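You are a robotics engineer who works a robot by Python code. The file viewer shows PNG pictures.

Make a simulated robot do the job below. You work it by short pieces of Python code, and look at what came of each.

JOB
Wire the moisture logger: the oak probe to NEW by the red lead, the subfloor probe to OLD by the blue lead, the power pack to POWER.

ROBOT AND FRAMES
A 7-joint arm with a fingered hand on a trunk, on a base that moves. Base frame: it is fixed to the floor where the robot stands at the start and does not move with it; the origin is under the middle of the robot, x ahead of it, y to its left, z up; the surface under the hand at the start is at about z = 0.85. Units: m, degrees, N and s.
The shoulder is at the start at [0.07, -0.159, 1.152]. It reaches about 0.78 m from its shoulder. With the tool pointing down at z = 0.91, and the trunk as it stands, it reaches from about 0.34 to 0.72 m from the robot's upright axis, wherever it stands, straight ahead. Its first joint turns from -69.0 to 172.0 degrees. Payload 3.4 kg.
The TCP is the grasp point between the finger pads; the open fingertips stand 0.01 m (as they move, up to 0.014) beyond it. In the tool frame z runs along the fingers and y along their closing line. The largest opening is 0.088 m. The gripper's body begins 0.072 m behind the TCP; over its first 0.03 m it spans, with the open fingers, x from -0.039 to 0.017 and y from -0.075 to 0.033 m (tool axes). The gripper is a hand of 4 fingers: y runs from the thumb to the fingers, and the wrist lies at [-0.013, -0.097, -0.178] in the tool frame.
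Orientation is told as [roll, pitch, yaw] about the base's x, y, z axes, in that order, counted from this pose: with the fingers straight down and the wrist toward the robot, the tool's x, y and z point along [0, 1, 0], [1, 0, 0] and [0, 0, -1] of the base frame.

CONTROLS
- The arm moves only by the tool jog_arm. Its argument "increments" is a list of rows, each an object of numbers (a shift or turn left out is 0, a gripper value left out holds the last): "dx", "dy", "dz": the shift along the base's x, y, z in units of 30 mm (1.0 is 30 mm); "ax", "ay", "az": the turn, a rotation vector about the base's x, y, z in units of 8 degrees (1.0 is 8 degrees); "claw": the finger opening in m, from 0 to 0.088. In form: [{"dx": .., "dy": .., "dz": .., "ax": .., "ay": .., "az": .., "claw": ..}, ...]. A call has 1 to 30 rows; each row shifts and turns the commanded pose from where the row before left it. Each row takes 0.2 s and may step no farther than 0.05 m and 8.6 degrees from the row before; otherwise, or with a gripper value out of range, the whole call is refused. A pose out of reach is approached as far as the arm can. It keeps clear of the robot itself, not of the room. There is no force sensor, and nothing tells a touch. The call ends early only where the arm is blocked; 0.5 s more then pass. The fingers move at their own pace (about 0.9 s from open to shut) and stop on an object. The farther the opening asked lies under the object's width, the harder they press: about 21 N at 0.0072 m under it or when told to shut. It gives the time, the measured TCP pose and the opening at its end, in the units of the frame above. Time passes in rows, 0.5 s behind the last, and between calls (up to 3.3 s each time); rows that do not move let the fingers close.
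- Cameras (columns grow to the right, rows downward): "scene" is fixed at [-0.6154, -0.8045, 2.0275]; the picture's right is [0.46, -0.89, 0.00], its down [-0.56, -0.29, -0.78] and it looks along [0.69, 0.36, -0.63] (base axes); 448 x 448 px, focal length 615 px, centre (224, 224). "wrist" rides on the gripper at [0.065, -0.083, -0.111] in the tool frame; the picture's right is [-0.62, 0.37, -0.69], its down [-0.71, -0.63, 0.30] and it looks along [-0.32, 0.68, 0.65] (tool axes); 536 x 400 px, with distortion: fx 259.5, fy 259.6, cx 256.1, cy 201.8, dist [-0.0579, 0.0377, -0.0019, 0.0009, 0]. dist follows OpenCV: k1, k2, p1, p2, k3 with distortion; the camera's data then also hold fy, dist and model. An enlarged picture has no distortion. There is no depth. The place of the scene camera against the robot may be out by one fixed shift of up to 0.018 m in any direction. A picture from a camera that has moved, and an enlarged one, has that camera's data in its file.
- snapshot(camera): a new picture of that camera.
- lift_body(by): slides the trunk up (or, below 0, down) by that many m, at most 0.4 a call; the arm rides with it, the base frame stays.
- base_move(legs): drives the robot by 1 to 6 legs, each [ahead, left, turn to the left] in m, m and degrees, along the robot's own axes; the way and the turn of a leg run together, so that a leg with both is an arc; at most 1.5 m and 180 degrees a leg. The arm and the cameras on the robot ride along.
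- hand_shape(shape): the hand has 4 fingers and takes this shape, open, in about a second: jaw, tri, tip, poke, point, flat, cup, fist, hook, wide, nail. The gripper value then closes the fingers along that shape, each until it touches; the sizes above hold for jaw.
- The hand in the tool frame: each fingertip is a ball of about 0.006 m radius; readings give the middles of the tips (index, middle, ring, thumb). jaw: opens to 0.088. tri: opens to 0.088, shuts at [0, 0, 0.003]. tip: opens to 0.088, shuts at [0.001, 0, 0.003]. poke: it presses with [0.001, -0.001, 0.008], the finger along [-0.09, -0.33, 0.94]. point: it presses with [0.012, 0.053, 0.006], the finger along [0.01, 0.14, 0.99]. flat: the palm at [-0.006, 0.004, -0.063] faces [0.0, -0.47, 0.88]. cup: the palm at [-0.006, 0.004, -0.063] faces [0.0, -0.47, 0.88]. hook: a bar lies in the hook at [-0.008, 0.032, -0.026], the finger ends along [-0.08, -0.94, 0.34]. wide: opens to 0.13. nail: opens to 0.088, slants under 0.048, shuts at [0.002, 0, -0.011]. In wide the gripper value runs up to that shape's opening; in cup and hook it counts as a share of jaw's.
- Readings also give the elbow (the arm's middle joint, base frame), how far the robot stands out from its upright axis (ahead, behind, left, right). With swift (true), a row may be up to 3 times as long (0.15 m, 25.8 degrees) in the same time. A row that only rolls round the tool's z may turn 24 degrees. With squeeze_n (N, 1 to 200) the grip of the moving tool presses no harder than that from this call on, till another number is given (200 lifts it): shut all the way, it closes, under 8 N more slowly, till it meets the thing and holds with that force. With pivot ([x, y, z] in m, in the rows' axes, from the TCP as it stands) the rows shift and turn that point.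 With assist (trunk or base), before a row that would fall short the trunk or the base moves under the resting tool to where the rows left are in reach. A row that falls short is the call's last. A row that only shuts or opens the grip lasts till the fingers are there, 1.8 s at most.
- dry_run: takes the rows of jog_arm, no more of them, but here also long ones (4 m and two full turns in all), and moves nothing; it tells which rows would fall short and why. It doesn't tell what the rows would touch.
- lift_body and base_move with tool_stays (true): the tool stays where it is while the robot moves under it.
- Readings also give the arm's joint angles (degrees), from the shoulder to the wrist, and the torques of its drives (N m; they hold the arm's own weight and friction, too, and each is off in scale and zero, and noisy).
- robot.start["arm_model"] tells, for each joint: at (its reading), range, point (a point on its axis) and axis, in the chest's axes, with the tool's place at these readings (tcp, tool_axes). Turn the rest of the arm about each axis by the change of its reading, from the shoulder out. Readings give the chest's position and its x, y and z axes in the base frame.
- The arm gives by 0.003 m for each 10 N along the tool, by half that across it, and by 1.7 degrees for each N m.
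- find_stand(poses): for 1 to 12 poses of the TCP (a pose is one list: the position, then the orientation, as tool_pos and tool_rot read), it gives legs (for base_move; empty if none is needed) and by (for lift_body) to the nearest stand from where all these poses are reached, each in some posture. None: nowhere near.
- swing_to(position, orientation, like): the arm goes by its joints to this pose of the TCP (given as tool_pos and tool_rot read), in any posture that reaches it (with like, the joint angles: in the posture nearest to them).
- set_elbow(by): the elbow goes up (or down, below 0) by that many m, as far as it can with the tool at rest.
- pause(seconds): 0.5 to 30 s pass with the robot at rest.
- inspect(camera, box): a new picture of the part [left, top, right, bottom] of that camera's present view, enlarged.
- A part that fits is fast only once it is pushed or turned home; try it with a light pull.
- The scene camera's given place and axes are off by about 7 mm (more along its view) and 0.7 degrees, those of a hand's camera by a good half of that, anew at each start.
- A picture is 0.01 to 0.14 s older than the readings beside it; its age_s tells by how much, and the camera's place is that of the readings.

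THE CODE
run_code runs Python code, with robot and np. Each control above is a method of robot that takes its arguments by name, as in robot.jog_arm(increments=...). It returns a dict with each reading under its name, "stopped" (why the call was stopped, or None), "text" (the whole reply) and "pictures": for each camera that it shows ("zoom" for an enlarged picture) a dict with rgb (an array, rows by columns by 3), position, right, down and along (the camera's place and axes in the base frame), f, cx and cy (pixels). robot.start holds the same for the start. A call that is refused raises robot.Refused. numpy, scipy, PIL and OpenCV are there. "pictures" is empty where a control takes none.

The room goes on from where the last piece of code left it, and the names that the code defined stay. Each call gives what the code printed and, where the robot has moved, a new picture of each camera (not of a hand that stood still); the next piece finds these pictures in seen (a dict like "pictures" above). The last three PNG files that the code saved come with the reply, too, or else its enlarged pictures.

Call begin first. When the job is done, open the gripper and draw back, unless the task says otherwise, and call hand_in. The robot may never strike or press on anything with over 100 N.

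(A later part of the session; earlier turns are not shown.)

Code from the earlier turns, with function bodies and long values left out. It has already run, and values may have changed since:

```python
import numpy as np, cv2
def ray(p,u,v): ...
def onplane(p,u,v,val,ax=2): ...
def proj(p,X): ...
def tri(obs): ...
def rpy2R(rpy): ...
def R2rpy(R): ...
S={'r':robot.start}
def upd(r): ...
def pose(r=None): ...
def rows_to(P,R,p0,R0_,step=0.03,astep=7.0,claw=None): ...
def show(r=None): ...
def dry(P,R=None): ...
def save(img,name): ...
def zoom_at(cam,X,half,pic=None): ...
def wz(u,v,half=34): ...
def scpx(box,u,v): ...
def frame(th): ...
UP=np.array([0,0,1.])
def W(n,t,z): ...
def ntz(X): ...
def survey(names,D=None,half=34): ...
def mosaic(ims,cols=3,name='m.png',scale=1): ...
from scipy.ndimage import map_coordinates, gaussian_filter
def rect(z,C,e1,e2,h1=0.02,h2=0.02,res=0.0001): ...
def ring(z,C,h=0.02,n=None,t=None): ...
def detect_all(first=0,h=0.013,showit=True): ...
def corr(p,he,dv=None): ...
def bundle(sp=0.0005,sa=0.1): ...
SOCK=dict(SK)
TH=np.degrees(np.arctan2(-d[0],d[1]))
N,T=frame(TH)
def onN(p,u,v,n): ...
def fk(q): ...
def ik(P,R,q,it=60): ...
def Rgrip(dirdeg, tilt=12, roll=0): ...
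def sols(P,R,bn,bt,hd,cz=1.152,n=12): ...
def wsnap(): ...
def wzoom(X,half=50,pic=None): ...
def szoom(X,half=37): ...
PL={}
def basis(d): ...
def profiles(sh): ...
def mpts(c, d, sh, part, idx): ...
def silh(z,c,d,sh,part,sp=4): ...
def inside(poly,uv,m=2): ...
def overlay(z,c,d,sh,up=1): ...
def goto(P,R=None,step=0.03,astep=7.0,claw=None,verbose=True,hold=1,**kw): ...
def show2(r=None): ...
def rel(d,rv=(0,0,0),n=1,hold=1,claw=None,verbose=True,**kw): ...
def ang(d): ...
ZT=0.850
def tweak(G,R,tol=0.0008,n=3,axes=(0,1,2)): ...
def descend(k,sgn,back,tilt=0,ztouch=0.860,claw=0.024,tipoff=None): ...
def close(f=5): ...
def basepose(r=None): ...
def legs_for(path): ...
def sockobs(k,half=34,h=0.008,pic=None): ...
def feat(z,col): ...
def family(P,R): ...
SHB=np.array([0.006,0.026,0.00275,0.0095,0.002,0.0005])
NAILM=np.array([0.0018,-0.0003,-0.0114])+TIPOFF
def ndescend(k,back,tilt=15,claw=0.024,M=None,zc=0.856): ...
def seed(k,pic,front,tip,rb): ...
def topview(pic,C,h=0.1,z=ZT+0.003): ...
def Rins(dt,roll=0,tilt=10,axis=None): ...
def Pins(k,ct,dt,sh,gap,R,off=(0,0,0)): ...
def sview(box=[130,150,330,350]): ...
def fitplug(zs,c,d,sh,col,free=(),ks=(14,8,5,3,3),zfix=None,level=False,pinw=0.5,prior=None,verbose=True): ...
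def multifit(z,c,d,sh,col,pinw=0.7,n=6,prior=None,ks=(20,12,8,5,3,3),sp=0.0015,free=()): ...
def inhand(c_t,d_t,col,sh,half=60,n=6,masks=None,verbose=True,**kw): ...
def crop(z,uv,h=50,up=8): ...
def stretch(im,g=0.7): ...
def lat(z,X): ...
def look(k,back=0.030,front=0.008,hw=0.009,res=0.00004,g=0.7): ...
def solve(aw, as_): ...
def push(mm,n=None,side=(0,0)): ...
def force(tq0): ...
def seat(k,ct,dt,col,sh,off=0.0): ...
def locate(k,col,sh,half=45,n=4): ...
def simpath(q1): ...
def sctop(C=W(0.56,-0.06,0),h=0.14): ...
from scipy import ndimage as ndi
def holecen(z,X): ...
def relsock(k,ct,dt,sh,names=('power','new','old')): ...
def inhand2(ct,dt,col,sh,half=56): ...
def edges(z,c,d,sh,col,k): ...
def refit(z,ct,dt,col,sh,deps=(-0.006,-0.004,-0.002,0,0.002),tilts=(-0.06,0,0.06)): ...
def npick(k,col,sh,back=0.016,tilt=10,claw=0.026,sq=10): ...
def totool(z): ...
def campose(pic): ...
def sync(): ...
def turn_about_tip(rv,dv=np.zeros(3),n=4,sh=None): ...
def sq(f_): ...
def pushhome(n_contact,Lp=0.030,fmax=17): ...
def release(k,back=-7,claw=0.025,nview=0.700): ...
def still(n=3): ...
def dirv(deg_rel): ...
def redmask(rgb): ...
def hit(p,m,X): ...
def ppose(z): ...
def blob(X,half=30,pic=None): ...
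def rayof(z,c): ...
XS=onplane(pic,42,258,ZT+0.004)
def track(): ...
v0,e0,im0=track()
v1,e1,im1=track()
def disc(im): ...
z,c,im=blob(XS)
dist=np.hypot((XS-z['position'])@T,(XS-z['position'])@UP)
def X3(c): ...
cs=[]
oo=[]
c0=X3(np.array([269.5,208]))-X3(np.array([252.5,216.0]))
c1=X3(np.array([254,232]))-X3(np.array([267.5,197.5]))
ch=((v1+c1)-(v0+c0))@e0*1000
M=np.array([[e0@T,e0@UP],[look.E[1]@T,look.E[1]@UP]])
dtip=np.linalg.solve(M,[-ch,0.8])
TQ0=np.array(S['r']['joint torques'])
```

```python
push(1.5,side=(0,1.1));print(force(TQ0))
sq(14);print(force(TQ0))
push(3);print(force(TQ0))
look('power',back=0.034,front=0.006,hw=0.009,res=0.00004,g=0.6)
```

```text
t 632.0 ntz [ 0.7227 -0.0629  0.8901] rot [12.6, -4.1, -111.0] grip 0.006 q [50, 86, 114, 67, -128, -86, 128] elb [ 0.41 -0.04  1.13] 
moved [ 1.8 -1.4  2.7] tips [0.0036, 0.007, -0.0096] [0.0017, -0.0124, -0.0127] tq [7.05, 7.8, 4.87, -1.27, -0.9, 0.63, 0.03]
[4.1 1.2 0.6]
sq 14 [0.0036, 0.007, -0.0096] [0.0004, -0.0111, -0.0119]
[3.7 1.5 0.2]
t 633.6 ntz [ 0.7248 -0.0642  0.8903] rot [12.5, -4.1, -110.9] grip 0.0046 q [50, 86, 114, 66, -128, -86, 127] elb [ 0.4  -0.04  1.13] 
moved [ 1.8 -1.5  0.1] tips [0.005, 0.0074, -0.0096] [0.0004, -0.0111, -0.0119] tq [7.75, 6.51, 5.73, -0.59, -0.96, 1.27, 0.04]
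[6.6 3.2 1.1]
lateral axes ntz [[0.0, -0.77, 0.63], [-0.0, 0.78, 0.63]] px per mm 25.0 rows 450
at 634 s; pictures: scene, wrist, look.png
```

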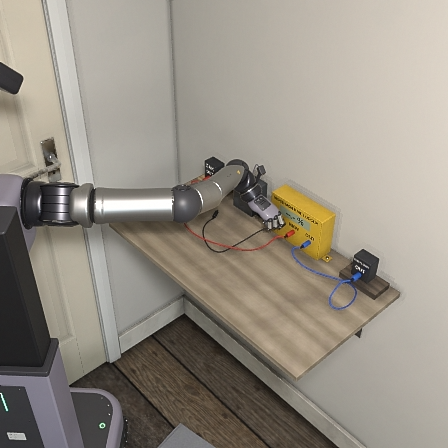

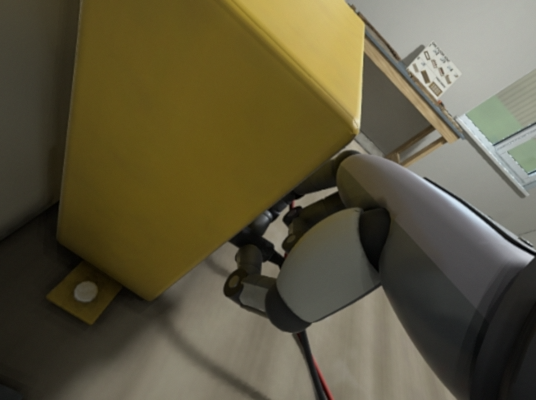

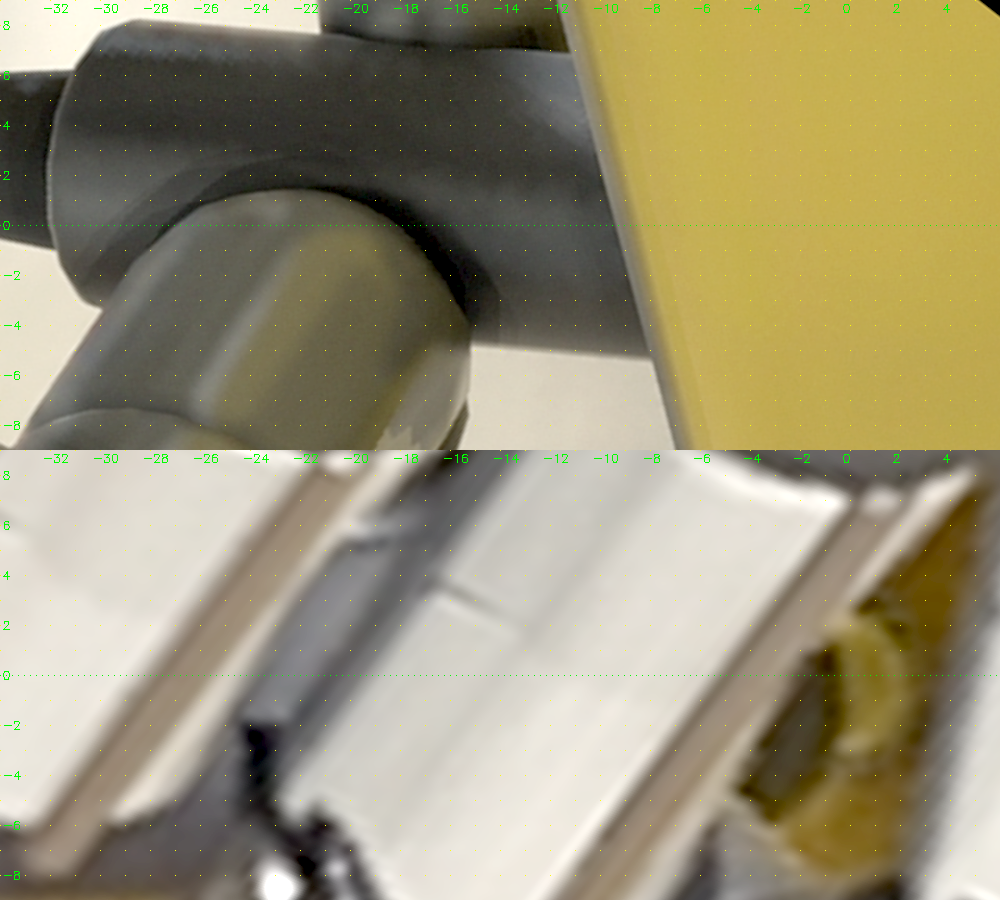

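```python
push(3,side=(1.0,-0.5));print(force(TQ0))
push(2.5);print(force(TQ0))
look('power',back=0.034,front=0.006,hw=0.009,res=0.00004,g=0.6)
```

```text
t 634.5 ntz [ 0.7263 -0.0645  0.8898] rot [12.8, -4.1, -110.8] grip 0.0048 q [51, 85, 114, 65, -129, -86, 127] elb [ 0.41 -0.04  1.13] 
moved [ 1.5 -0.2 -0.5] tips [0.005, 0.0074, -0.0096] [0.0004, -0.0111, -0.0119] tq [8.29, 6.78, 5.95, -0.95, -1.42, 2.17, 0.18]
[12.4  2.  -0.7]
t 635.3 ntz [ 0.7297 -0.064   0.8898] rot [12.8, -4.1, -110.8] grip 0.0059 q [51, 84, 114, 63, -129, -86, 126] elb [ 0.41 -0.04  1.13] 
moved [3.4 0.5 0. ] tips [0.005, 0.0074, -0.0096] [0.0028, -0.0108, -0.0124] tq [8.08, 6.72, 5.53, -0.99, -1.2, 1.77, 0.14]
[10.1  1.8 -0.7]
lateral axes ntz [[-0.0, -0.76, 0.65], [-0.0, 0.78, 0.63]] px per mm 25.0 rows 450
at 635 s; pictures: scene, wrist, look.png
```

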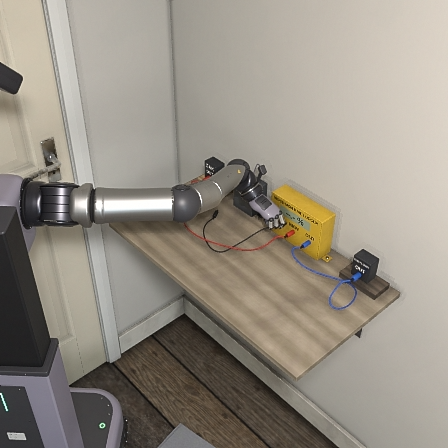

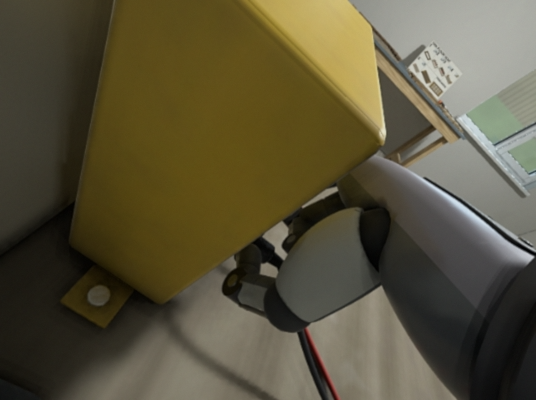

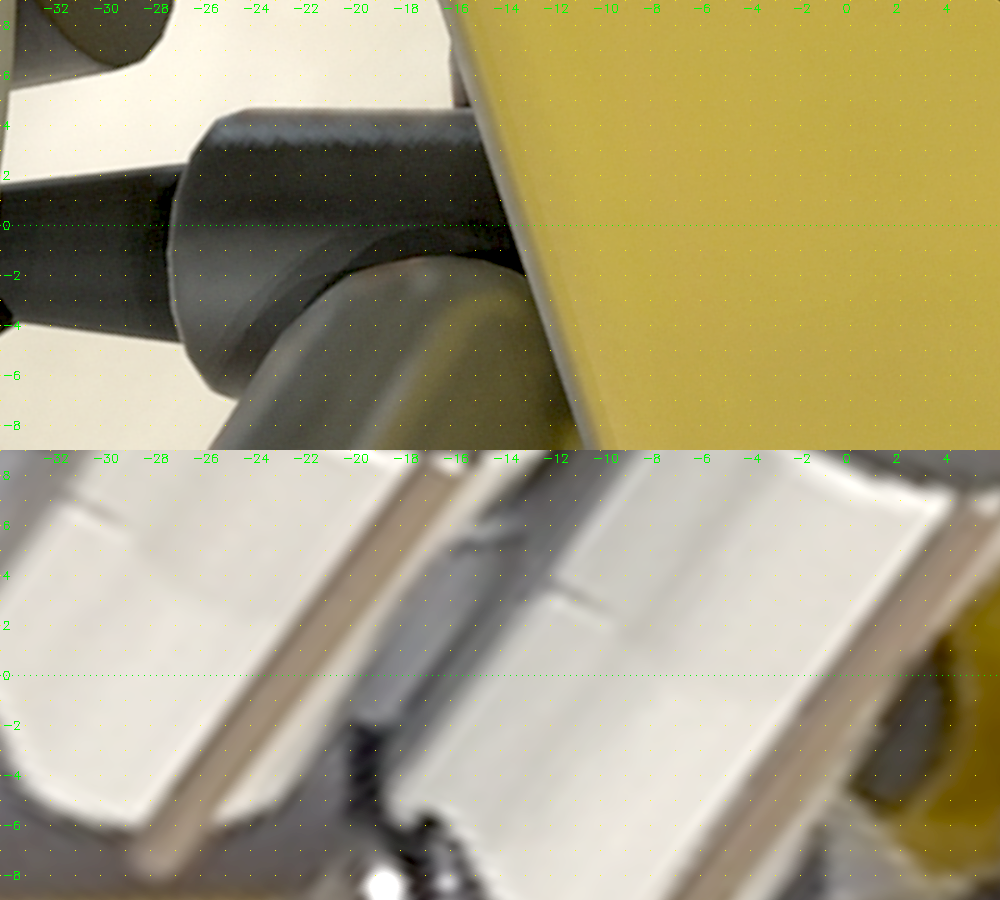

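```python
push(1.5);print(force(TQ0))
push(-4,n=2);print(force(TQ0))
rel([0,0,0],claw=0.022,hold=4)
rel(UP*0.02-N*0.004,n=4,verbose=False)
rel(UP*0.012+N*(0.700-pose()[0]@N),n=4)
look('power',back=0.036,front=0.008,hw=0.01,res=0.00005,g=0.8)
```

```text
t 636.2 ntz [ 0.7299 -0.0639  0.89  ] rot [12.8, -4.1, -110.8] grip 0.0056 q [51, 84, 114, 63, -129, -86, 126] elb [ 0.41 -0.04  1.13] 
moved [0.2 0.1 0.2] tips [0.005, 0.0074, -0.0096] [0.0028, -0.0108, -0.0124] tq [7.77, 6.94, 5.47, -0.62, -1.26, 1.96, 0.17]
[11.   2.  -0.9]
t 637.1 ntz [ 0.7284 -0.0616  0.8904] rot [12.6, -4.1, -110.8] grip 0.0056 q [51, 84, 114, 64, -129, -86, 126] elb [ 0.41 -0.04  1.13] 
moved [-1.6  2.3  0.4] tips [0.005, 0.0074, -0.0096] [0.0028, -0.0109, -0.0117] tq [7.64, 7.15, 5.08, -0.9, -0.97, 0.89, 0.12]
[5.2 1.9 1.1]
t 639.1 ntz [ 0.7296 -0.0608  0.8891] rot [12.6, -4.1, -110.7] grip 0.0225 q [51, 84, 114, 64, -129, -86, 126] elb [ 0.41 -0.04  1.13] 
t 642.2 ntz [ 0.699  -0.0596  0.9194] rot [12.6, -4.1, -110.7] grip 0.0225 q [52, 93, 113, 79, -126, -90, 130] elb [ 0.39 -0.07  1.16] 
lateral axes ntz [[-0.0, -0.83, 0.55], [-0.0, 0.78, 0.63]] px per mm 20.0 rows 400
at 642 s; pictures: scene, wrist, look.png
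```

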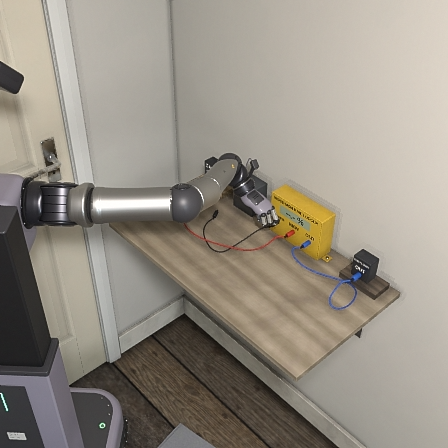

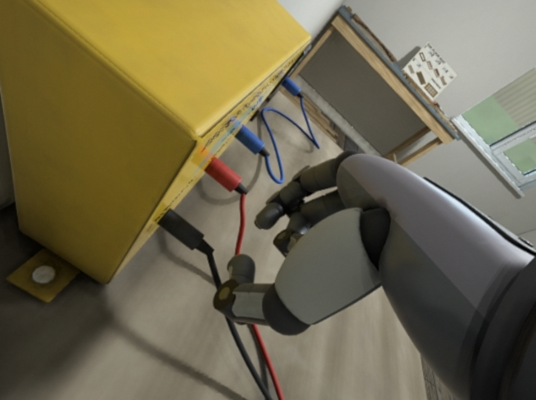

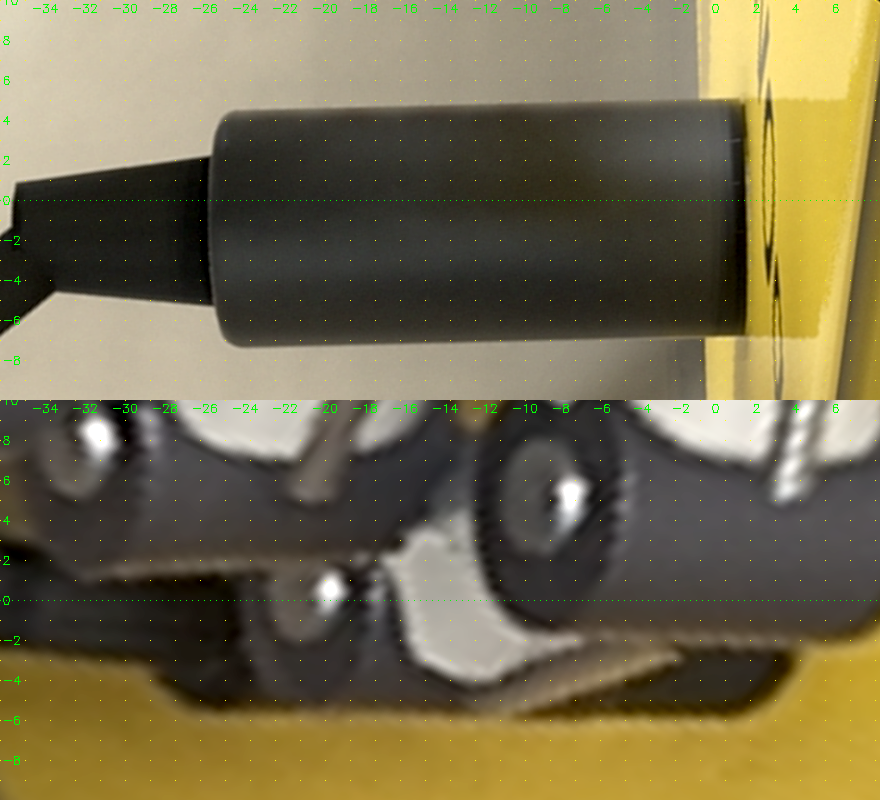

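```python
p,R=pose()
goto(W(0.675,-0.055,0.96),R,step=0.015)
im=sctop(W(0.64,0.10,0),0.16)
save(cv2.resize(im,None,fx=2,fy=2,interpolation=cv2.INTER_CUBIC),'top.png')
```

```text
t 643.5 ntz [ 0.6739 -0.057   0.9603] rot [12.6, -4.1, -110.7] grip 0.0225 q [55, 100, 114, 88, -124, -96, 131] elb [ 0.37 -0.09  1.18]
at 643 s; pictures: scene, wrist, top.png
```

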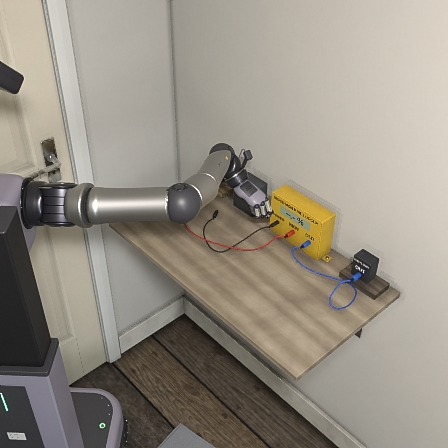

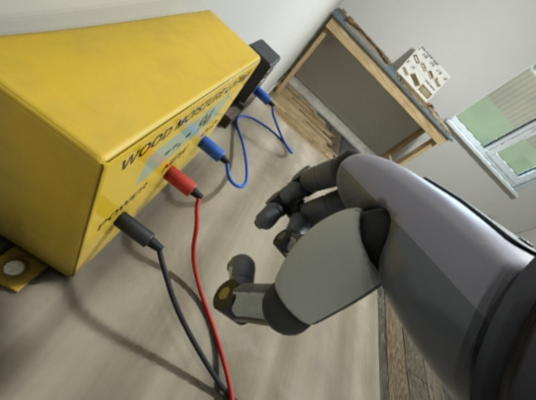

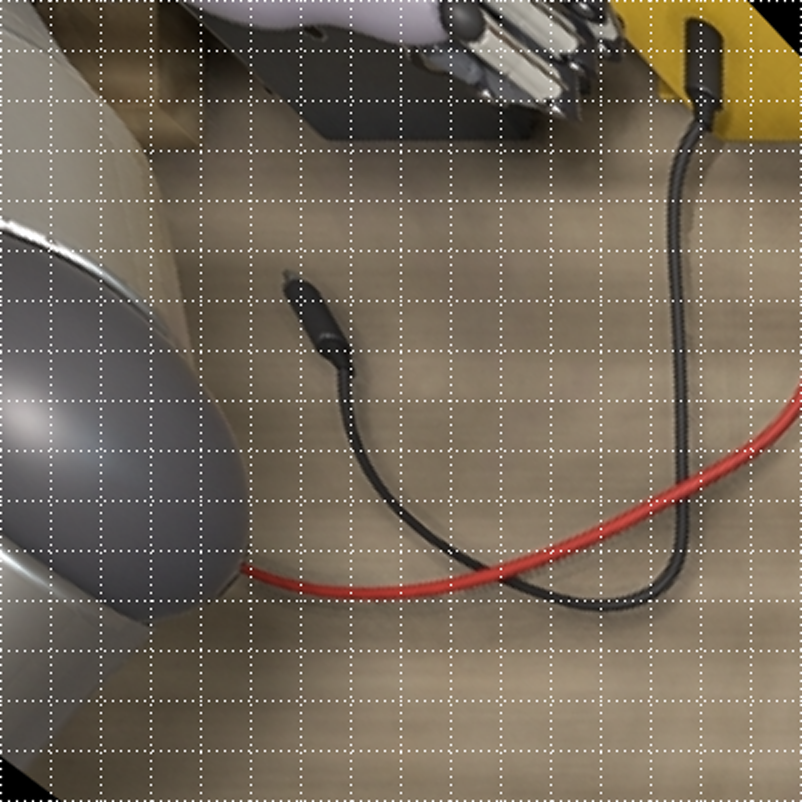

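```python
PL['blk1']=(W(0.680,0.137,0.856),dirv(30))
c,d=PL['blk1']; Rg=Rgrip(ang(d),15,0)
G=c-0.017*d-Rg@NAILM; G[2]=0.925
print(ntz(G))
goto(W(0.655,0.03,0.97),Rgrip(TH+15,15,0),claw=0.024)
goto(G+UP*0.03,Rg,step=0.025)
goto(G,Rg,step=0.015,hold=2)
o=locate('blk1','blk',SHB,half=40)
save(o,'o.png')
```

```text
[0.6689 0.1297 0.925 ]
t 644.8 ntz [0.6556 0.0308 0.9698] rot [15.0, 0.0, -94.7] grip 0.0242 q [53, 102, 119, 105, -123, -92, 132] elb [ 0.36 -0.09  1.18] 
t 646.6 ntz [0.6696 0.1283 0.9544] rot [14.8, 0.1, -80.2] grip 0.0242 q [55, 89, 120, 104, -130, -94, 126] elb [ 0.4  -0.05  1.14] 
t 647.7 ntz [0.6682 0.1301 0.924 ] rot [15.1, 0.0, -79.5] grip 0.0242 q [54, 88, 117, 104, -132, -90, 129] elb [ 0.4  -0.05  1.14] 
blk1 [0.679  0.1349 0.856 ] dir 10.5 score 183 moved [-0.001  -0.0021  0.    ]
at 648 s; pictures: scene, wrist, o.png
```

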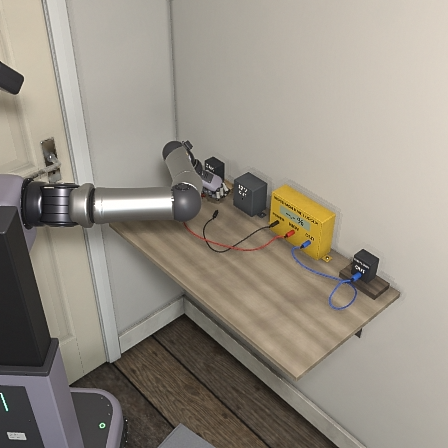

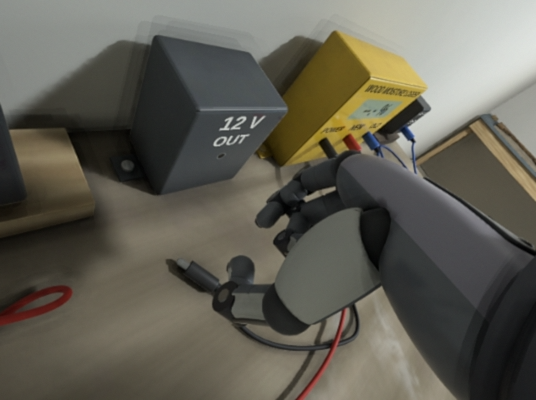

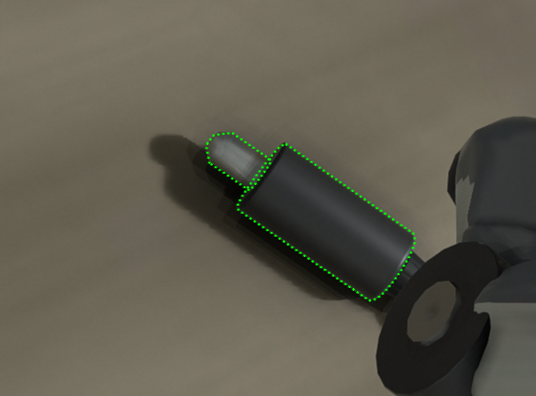

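```python
G,Rg=ndescend('blk1',0.017,tilt=15,claw=0.024)
rel([0,0,G[2]+0.0005-pose()[0][2]],n=3)
a0=wz(255,245,55)['rgb']
mosaic([stretch(a0,0.7)],1)
```

```text
t 651.4 ntz [0.6667 0.1272 0.8597] rot [15.1, 0.1, -79.6] grip 0.0242 q [50, 85, 110, 100, -136, -82, 135] elb [ 0.41 -0.04  1.13] 
t 652.5 ntz [0.6686 0.1271 0.8483] rot [15.1, 0.1, -79.7] grip 0.0242 q [49, 84, 109, 99, -136, -81, 136] elb [ 0.41 -0.04  1.13] 
err ntz mm [ 0.7 -0.4  3.8] zt 0.8444675889289638
t 653.3 ntz [0.6681 0.1266 0.8458] rot [15.1, 0.1, -79.6] grip 0.0242 q [49, 84, 109, 99, -137, -81, 136] elb [ 0.41 -0.04  1.12]
at 653 s; pictures: scene, wrist, m.png
```

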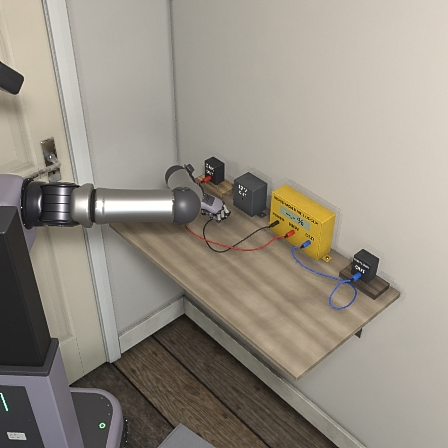

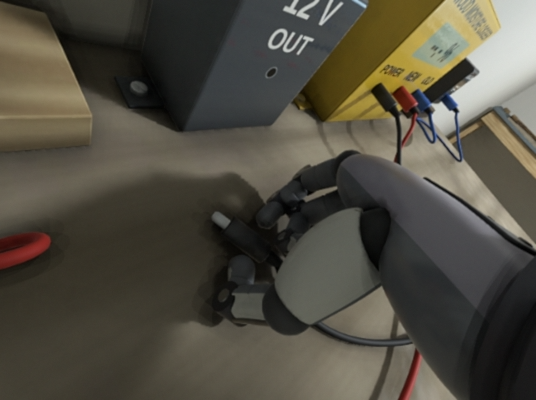

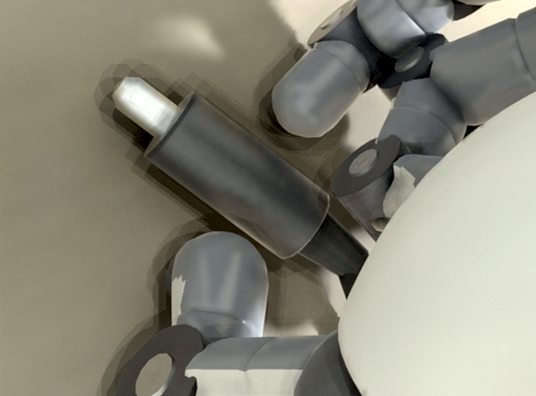

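```python
close(5)
r=rel([0,0,0.008],n=2);print(r['fingertips'])
sq(8)
rel([0,0,0.036],n=6,hold=2);print(S['r']['fingertips'])
a_=np.radians(15);d0=np.array([np.cos(a_),0,np.sin(a_)])
r=S['r'];mid=(np.array(r['fingertips'][0])+np.array(r['fingertips'][3]))/2
ct0=mid+0.015*d0
ct,dt,z=inhand2(ct0,d0,'blk',SHB,half=40)
print(ct0*1000,ct*1000,dt)
o=overlay(z,ct,dt,SHB,up=2);save(stretch(o,0.7),'o.png')
```

```text
closed 0.0111 [[0.0032, 0.0093, -0.0099], [-0.0067, -0.0032, -0.0387], [-0.0212, -0.0059, -0.0457], [0.0019, -0.0137, -0.0108]] [0.668  0.1265 0.8457]
t 655.2 ntz [0.6682 0.1267 0.8531] rot [15.1, 0.1, -79.7] grip 0.0068 q [50, 85, 109, 99, -136, -82, 135] elb [ 0.41 -0.04  1.12] 
[[0.0027, 0.008, -0.0102], [-0.0065, -0.0025, -0.0459], [-0.0212, -0.0052, -0.052], [0.0021, -0.0132, -0.0118]]
sq 8 [0.003, 0.0069, -0.0105] [0.0022, -0.012, -0.012]
t 657.6 ntz [0.6694 0.1266 0.8896] rot [15.1, 0.1, -79.6] grip 0.0055 q [54, 87, 111, 102, -134, -85, 132] elb [ 0.41 -0.05  1.13] 
[[0.003, 0.0069, -0.0105], [-0.0073, -0.0026, -0.0489], [-0.0209, -0.0045, -0.0545], [0.0022, -0.012, -0.012]]
in hand 196 c [17.2 -3.9 -5.6] d [ 0.961 -0.043  0.272] tip [26.3 -4.3 -3. ]
in hand 195 c [17.1 -3.8 -5.4] d [ 0.962 -0.045  0.269] tip [26.2 -4.2 -2.9]
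in hand 195 c [17.2 -3.9 -5.6] d [ 0.961 -0.043  0.272] tip [26.3 -4.3 -3. ]
[17.0889 -2.55   -7.3677] [17.1826 -3.9297 -5.5849] [ 0.9615 -0.0429  0.2715]
at 658 s; pictures: scene, wrist, o.png
```

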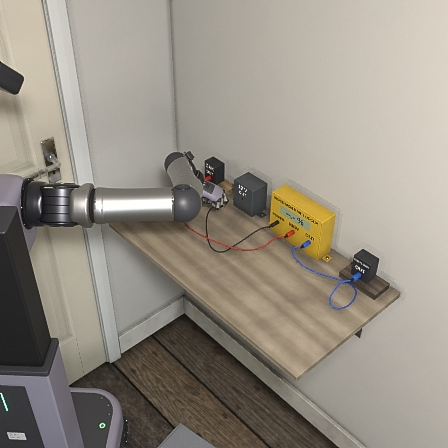

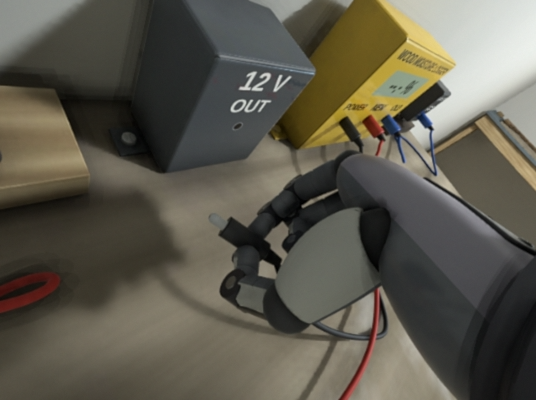

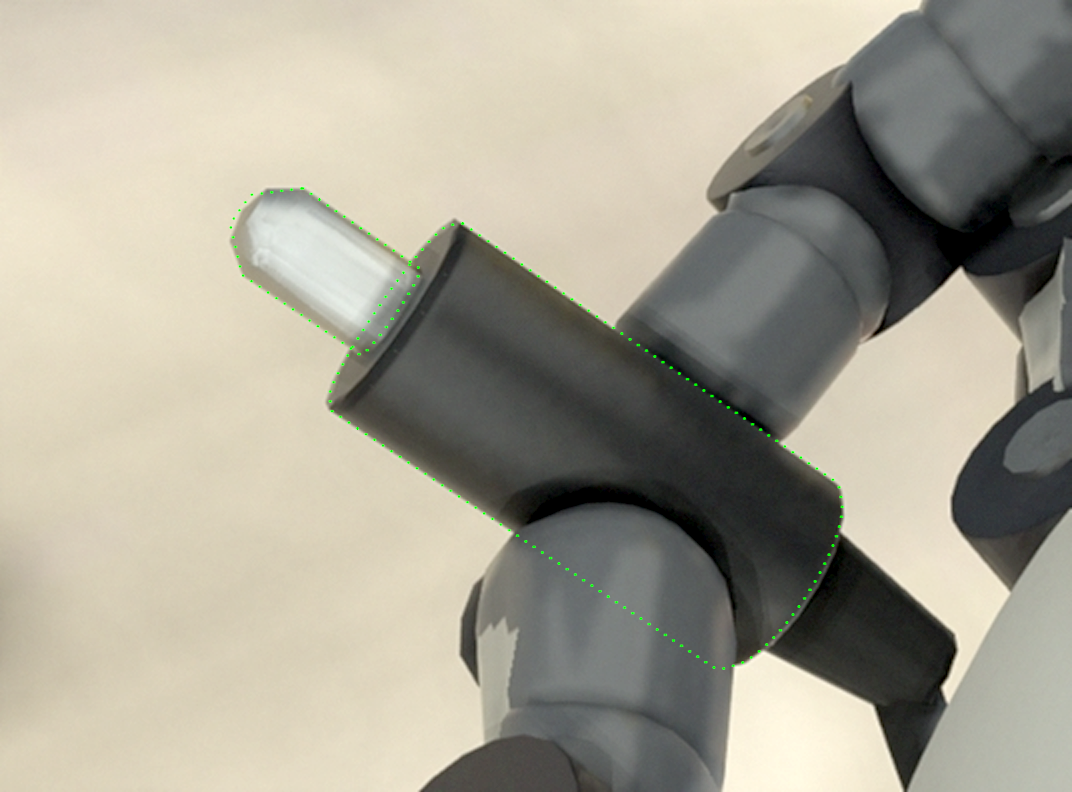

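```python
Ri=Rins(dt,roll=-4,tilt=15.7)
P=Pins('v12',ct,dt,SHB,0.018,Ri,off=(0,-0.0007,-0.001));print(ntz(P),R2rpy(Ri));
goto(W(0.683,0.090,0.888),Ri,step=0.010,astep=4)
print(S['r']['fingertips'])
p,R=pose();z=totool(wzoom(p+R@(ct-0.008*dt),40));ct,dt=refit(z,ct,dt,'blk',SHB,deps=(-0.002,0,0.002))
Ri=Rins(dt,roll=-4,tilt=15.7)
P=Pins('v12',ct,dt,SHB,0.018,Ri,off=(0,-0.0007,-0.001))
goto(P,Ri,step=0.006,hold=2)
look('v12',back=0.036,front=0.006,hw=0.009,res=0.00004,g=0.6)
p2,R2=ppose(look.zw);print('sock-tip',ntz(SOCK['v12']-(p2+R2@(ct+dt*SHB[3])))*1000, ntz(SOCK['v12']-(pose()[0]+R2@(ct+dt*SHB[3])))*1000,ntz(R2@dt))
```

```text
[0.7006 0.0846 0.8902] [  15.9408   -3.9948 -112.2344]
t 660.1 ntz [0.6809 0.0894 0.8887] rot [15.9, -4.3, -111.9] grip 0.0055 q [58, 76, 110, 84, -132, -105, 148] elb [ 0.43 -0.01  1.11] 
[[0.003, 0.0069, -0.0105], [-0.0073, -0.0026, -0.0489], [-0.0209, -0.0045, -0.0545], [0.0022, -0.012, -0.012]]
in hand 184 c [17.2 -3.9 -5.5] d [ 0.961 -0.044  0.272] tip [26.3 -4.3 -3. ]
in hand 184 c [17.2 -3.9 -5.5] d [ 0.961 -0.043  0.273] tip [26.3 -4.3 -2.9]
in hand 184 c [17.2 -3.9 -5.5] d [ 0.961 -0.043  0.273] tip [26.3 -4.3 -2.9]
t 661.6 ntz [0.7009 0.0842 0.8903] rot [15.9, -3.9, -112.4] grip 0.0049 q [60, 74, 110, 78, -133, -103, 145] elb [0.43 0.   1.11] 
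lateral axes ntz [[-0.0, -0.79, 0.61], [0.0, 0.73, 0.69]] px per mm 25.0 rows 450
sock-tip [17.8603  3.3252  0.931 ] [17.6661  1.1571  0.9445] [ 1.     -0.0004 -0.0017]
at 662 s; pictures: scene, wrist, look.png
```

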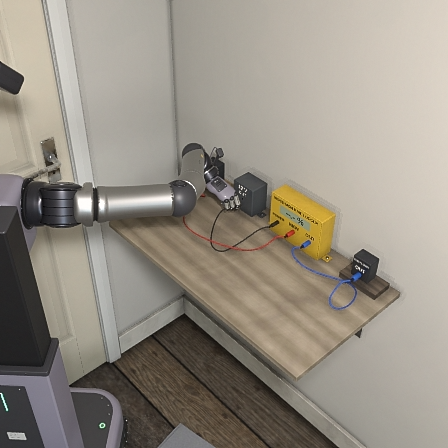

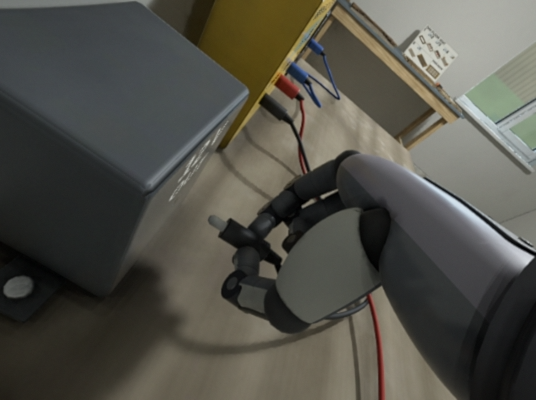

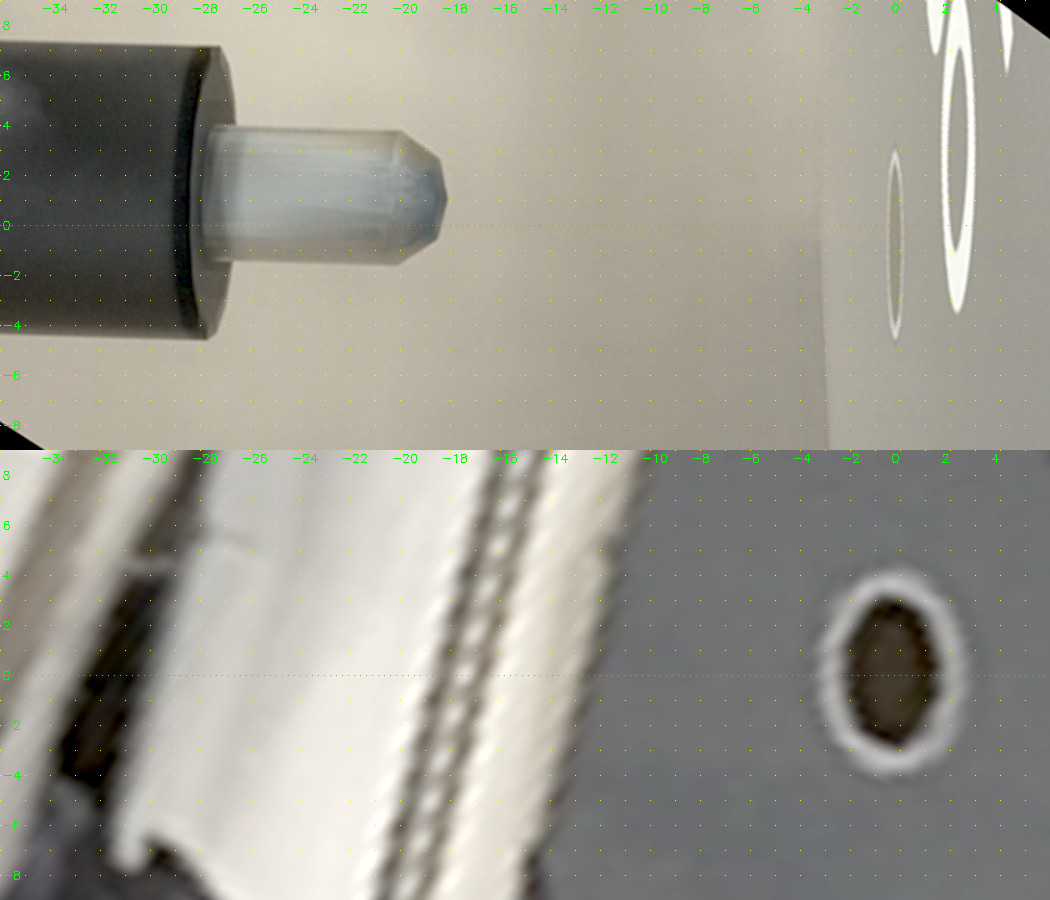

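```python
dv=solve(-1.88,1.85)
rel(N*0.006+dv,n=3,hold=2)
look('v12',back=0.030,front=0.006,hw=0.009,res=0.00004,g=0.6)
p2,R2=ppose(look.zw);print('sock-tip',ntz(SOCK['v12']-(p2+R2@(ct+dt*SHB[3])))*1000, ntz(SOCK['v12']-(pose()[0]+R2@(ct+dt*SHB[3])))*1000,ntz(R2@dt))
z=look.zs;u,v=proj(z,SOCK['v12']-N*0.02)[0].astype(int)
save(stretch(cv2.resize(z['rgb'][v-70:v+70,u-90:u+90],None,fx=5,fy=5,interpolation=cv2.INTER_CUBIC),0.6),'s.png')
```

```text
move t,z mm [2.46 0.09]
t 662.7 ntz [0.708  0.0881 0.8895] rot [15.9, -3.8, -112.5] grip 0.0049 q [61, 72, 109, 75, -133, -103, 144] elb [0.43 0.01 1.11] 
lateral axes ntz [[0.0, -0.77, 0.64], [0.0, 0.73, 0.69]] px per mm 25.0 rows 450
sock-tip [10.7636 -0.6156  1.8048] [10.5388 -2.6605  1.7493] [ 1.     -0.0012 -0.0019]
at 663 s; pictures: scene, wrist, look.png, s.png
```

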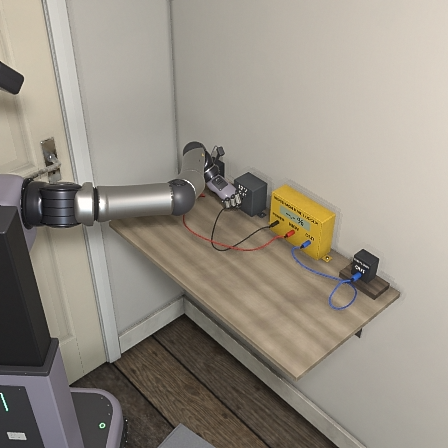

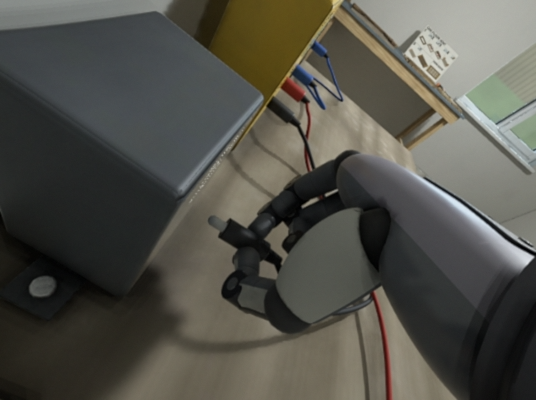

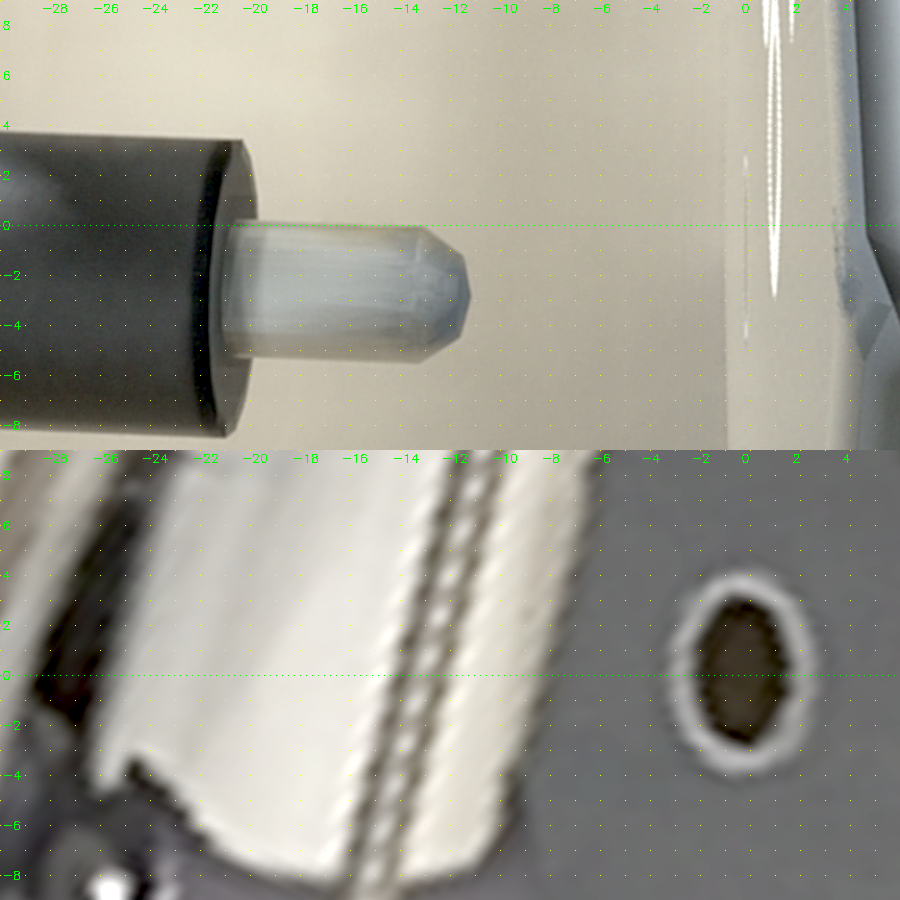

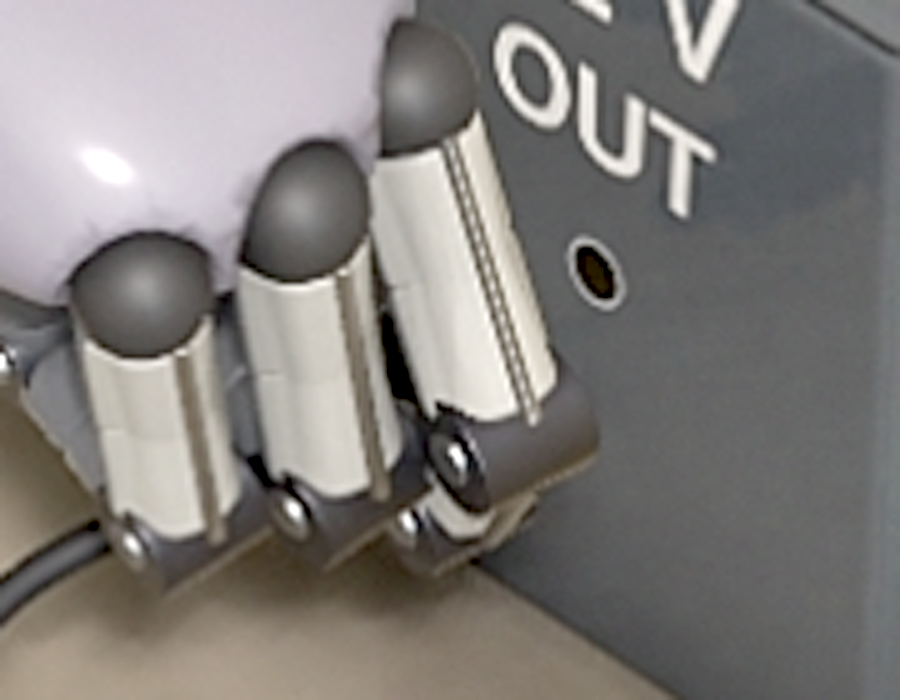

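```python
dv=solve(1.8,-1.25)
rel(dv*0.8+N*0.0005,n=2,hold=2)
look('v12',back=0.030,front=0.006,hw=0.009,res=0.00004,g=0.6)
p2,R2=ppose(look.zw);print('sock-tip',ntz(SOCK['v12']-(p2+R2@(ct+dt*SHB[3])))*1000, ntz(SOCK['v12']-(pose()[0]+R2@(ct+dt*SHB[3])))*1000,ntz(R2@dt))
```

```text
move t,z mm [-2.05  0.35]
t 663.6 ntz [0.7079 0.0855 0.8913] rot [15.9, -3.8, -112.5] grip 0.0049 q [61, 73, 109, 75, -133, -102, 144] elb [0.43 0.01 1.11] 
lateral axes ntz [[-0.0, -0.78, 0.62], [0.0, 0.73, 0.69]] px per mm 25.0 rows 450
sock-tip [10.2514  0.7515  0.2053] [10.6749 -0.0974 -0.0542] [ 1.      0.0002 -0.0017]
at 664 s; pictures: scene, wrist, look.png
```

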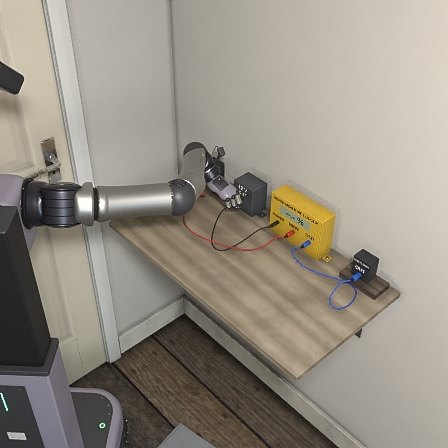

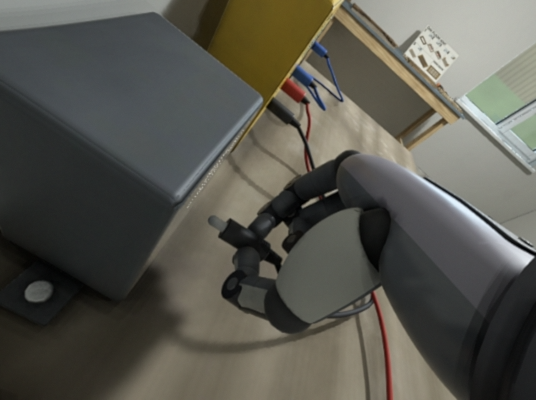

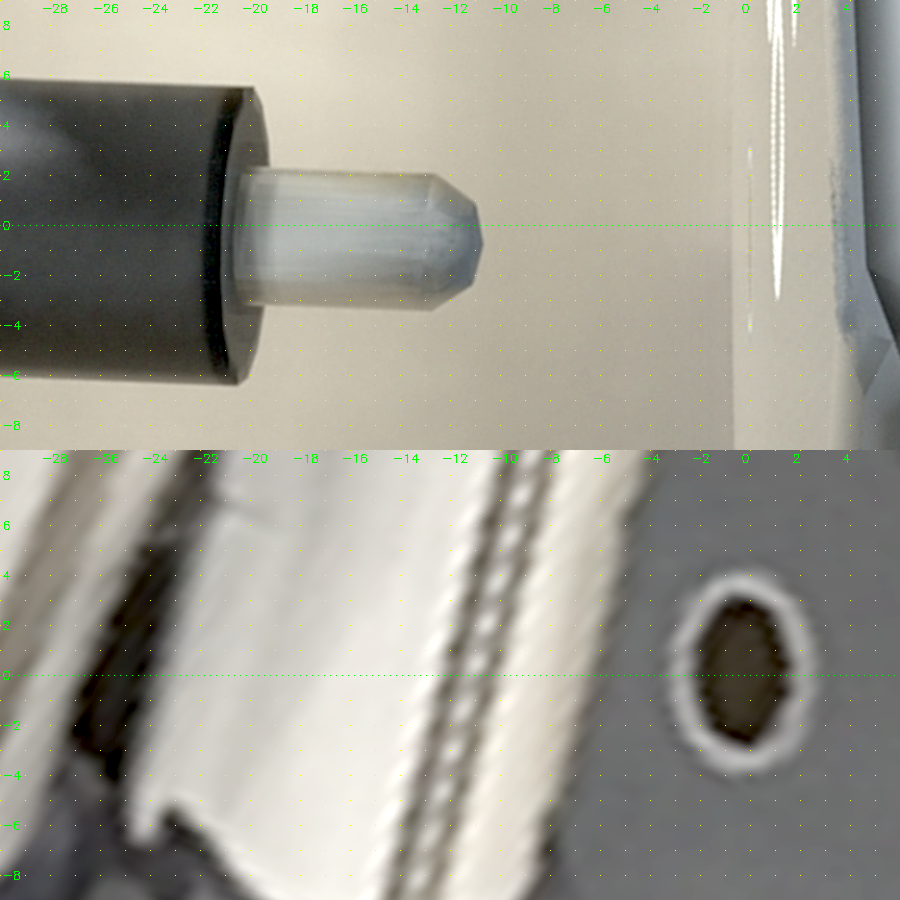

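```python
pic=wsnap();XS=onplane(pic,38,291,ZT+0.004);print(ntz(XS))
def patch():
    z=wzoom(XS,30);a=np.arange(-0.011,0.011,0.0001);A_,B_=np.meshgrid(a,a)
    uv=proj(z,(XS+A_[...,None]*N+B_[...,None]*T).reshape(-1,3)).reshape(A_.shape+(2,)).astype(np.float32)
    im=cv2.remap(z['rgb'],uv[...,0],uv[...,1],cv2.INTER_CUBIC);p2,R2=ppose(z)
    return im,p2+R2@(ct+dt*SHB[3]),lat(z,XS)
def gm(im):
    g=np.log(gaussian_filter(im.astype(np.float32).mean(2),1.5)+8);return np.hypot(*np.gradient(g)).astype(np.float32)
def track2():
    im,tip,e=patch();res=cv2.matchTemplate(gm(im),gm(P0)[35:-35,35:-35],cv2.TM_CCOEFF_NORMED);_,mx,_,loc=cv2.minMaxLoc(res)
    sh_=(N*(loc[0]-35)+T*(loc[1]-35))*0.0001;mv=(tip-sh_)-TIP0
    print('match',round(mx,2),'tip moved n',round(mv@N*1000,2),'along e0',round(mv@e0*1000,2),'e0',ntz(e0).round(2));return mv@e0*1000,im
P0,TIP0,e0=patch()
rel(N*0.0075+T*0.0002+UP*0.0002,n=5,hold=2)
m,im=track2()
look('v12',back=0.030,front=0.006,hw=0.009,res=0.00004,g=0.6)
mosaic([stretch(P0,0.7),stretch(im,0.7)],2)
```

```text
[0.7773 0.1447 0.854 ]
t 665.1 ntz [0.7149 0.0856 0.8899] rot [15.9, -3.8, -112.5] grip 0.0051 q [62, 72, 109, 72, -134, -102, 142] elb [0.43 0.01 1.11] 
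match 0.98 tip moved n 7.22 along e0 0.06 e0 [ 0.   -0.98  0.19]
lateral axes ntz [[0.0, -0.78, 0.63], [0.0, 0.73, 0.69]] px per mm 25.0 rows 450
at 665 s; pictures: scene, wrist, look.png, m.png
```

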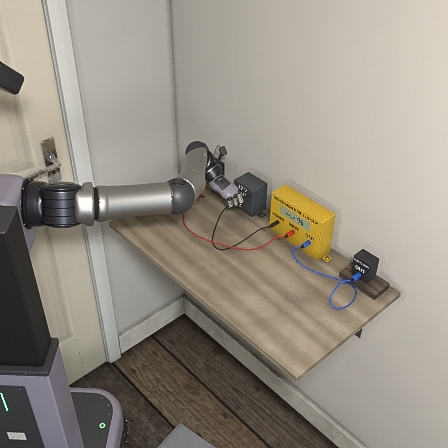

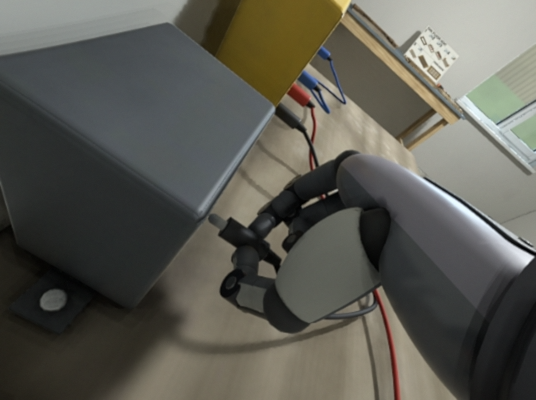

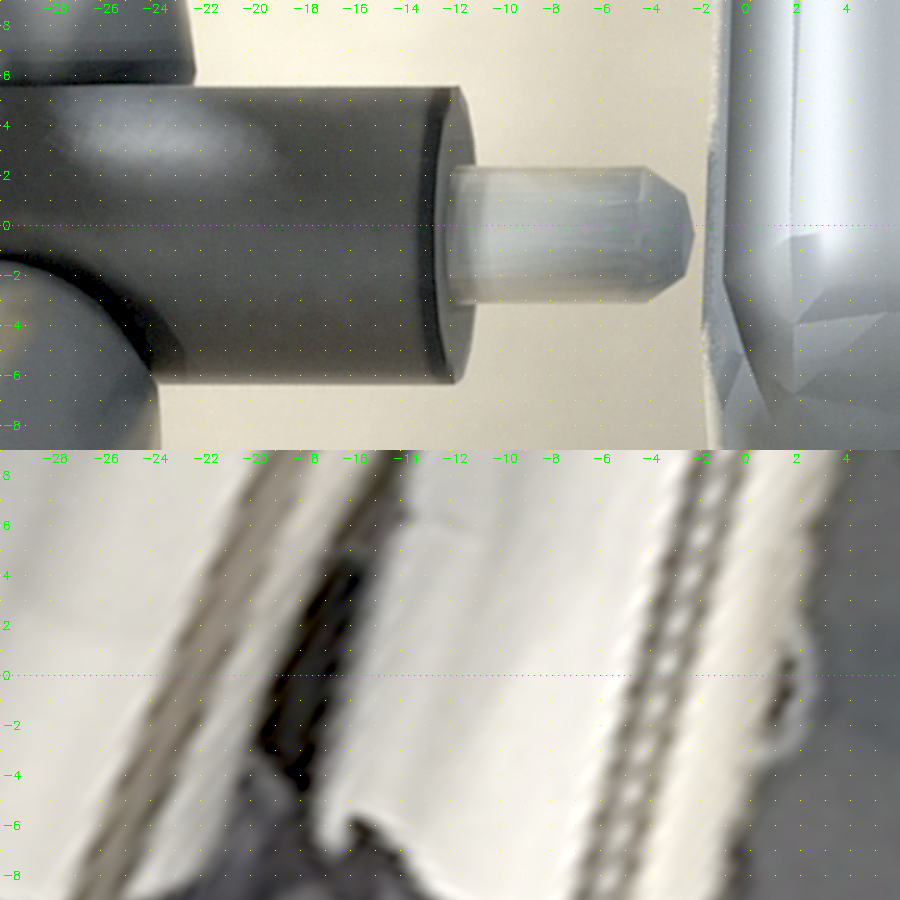

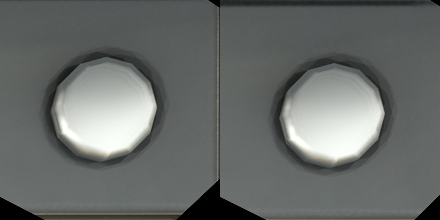

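```python
rel(N*0.0015+T*0.0003+UP*0.0007,n=1,hold=2)
TQ0=np.array(S['r']['joint torques']);track2()
push(4.5);print(force(TQ0));track2()
look('v12',back=0.034,front=0.006,hw=0.009,res=0.00004,g=0.6)
```

```text
t 665.8 ntz [0.7176 0.0862 0.8908] rot [15.9, -3.8, -112.5] grip 0.0051 q [62, 71, 109, 72, -134, -102, 142] elb [0.44 0.01 1.1 ] 
match 0.98 tip moved n 8.95 along e0 -0.34 e0 [ 0.   -0.98  0.19]
t 666.9 ntz [0.7209 0.0858 0.8902] rot [15.9, -3.9, -112.4] grip 0.005 q [62, 70, 109, 70, -134, -101, 141] elb [0.44 0.02 1.11] 
moved [ 3.2 -0.4 -0.6] tips [0.003, 0.0069, -0.0105] [0.0021, -0.0114, -0.0112] tq [9.41, 5.05, 4.36, -0.58, -0.86, 0.25, 0.05]
[ 3.   0.1 -0.3]
match 0.95 tip moved n 13.17 along e0 0.31 e0 [ 0.   -0.98  0.19]
lateral axes ntz [[0.0, -0.78, 0.62], [0.0, 0.73, 0.69]] px per mm 25.0 rows 450
at 667 s; pictures: scene, wrist, look.png
```

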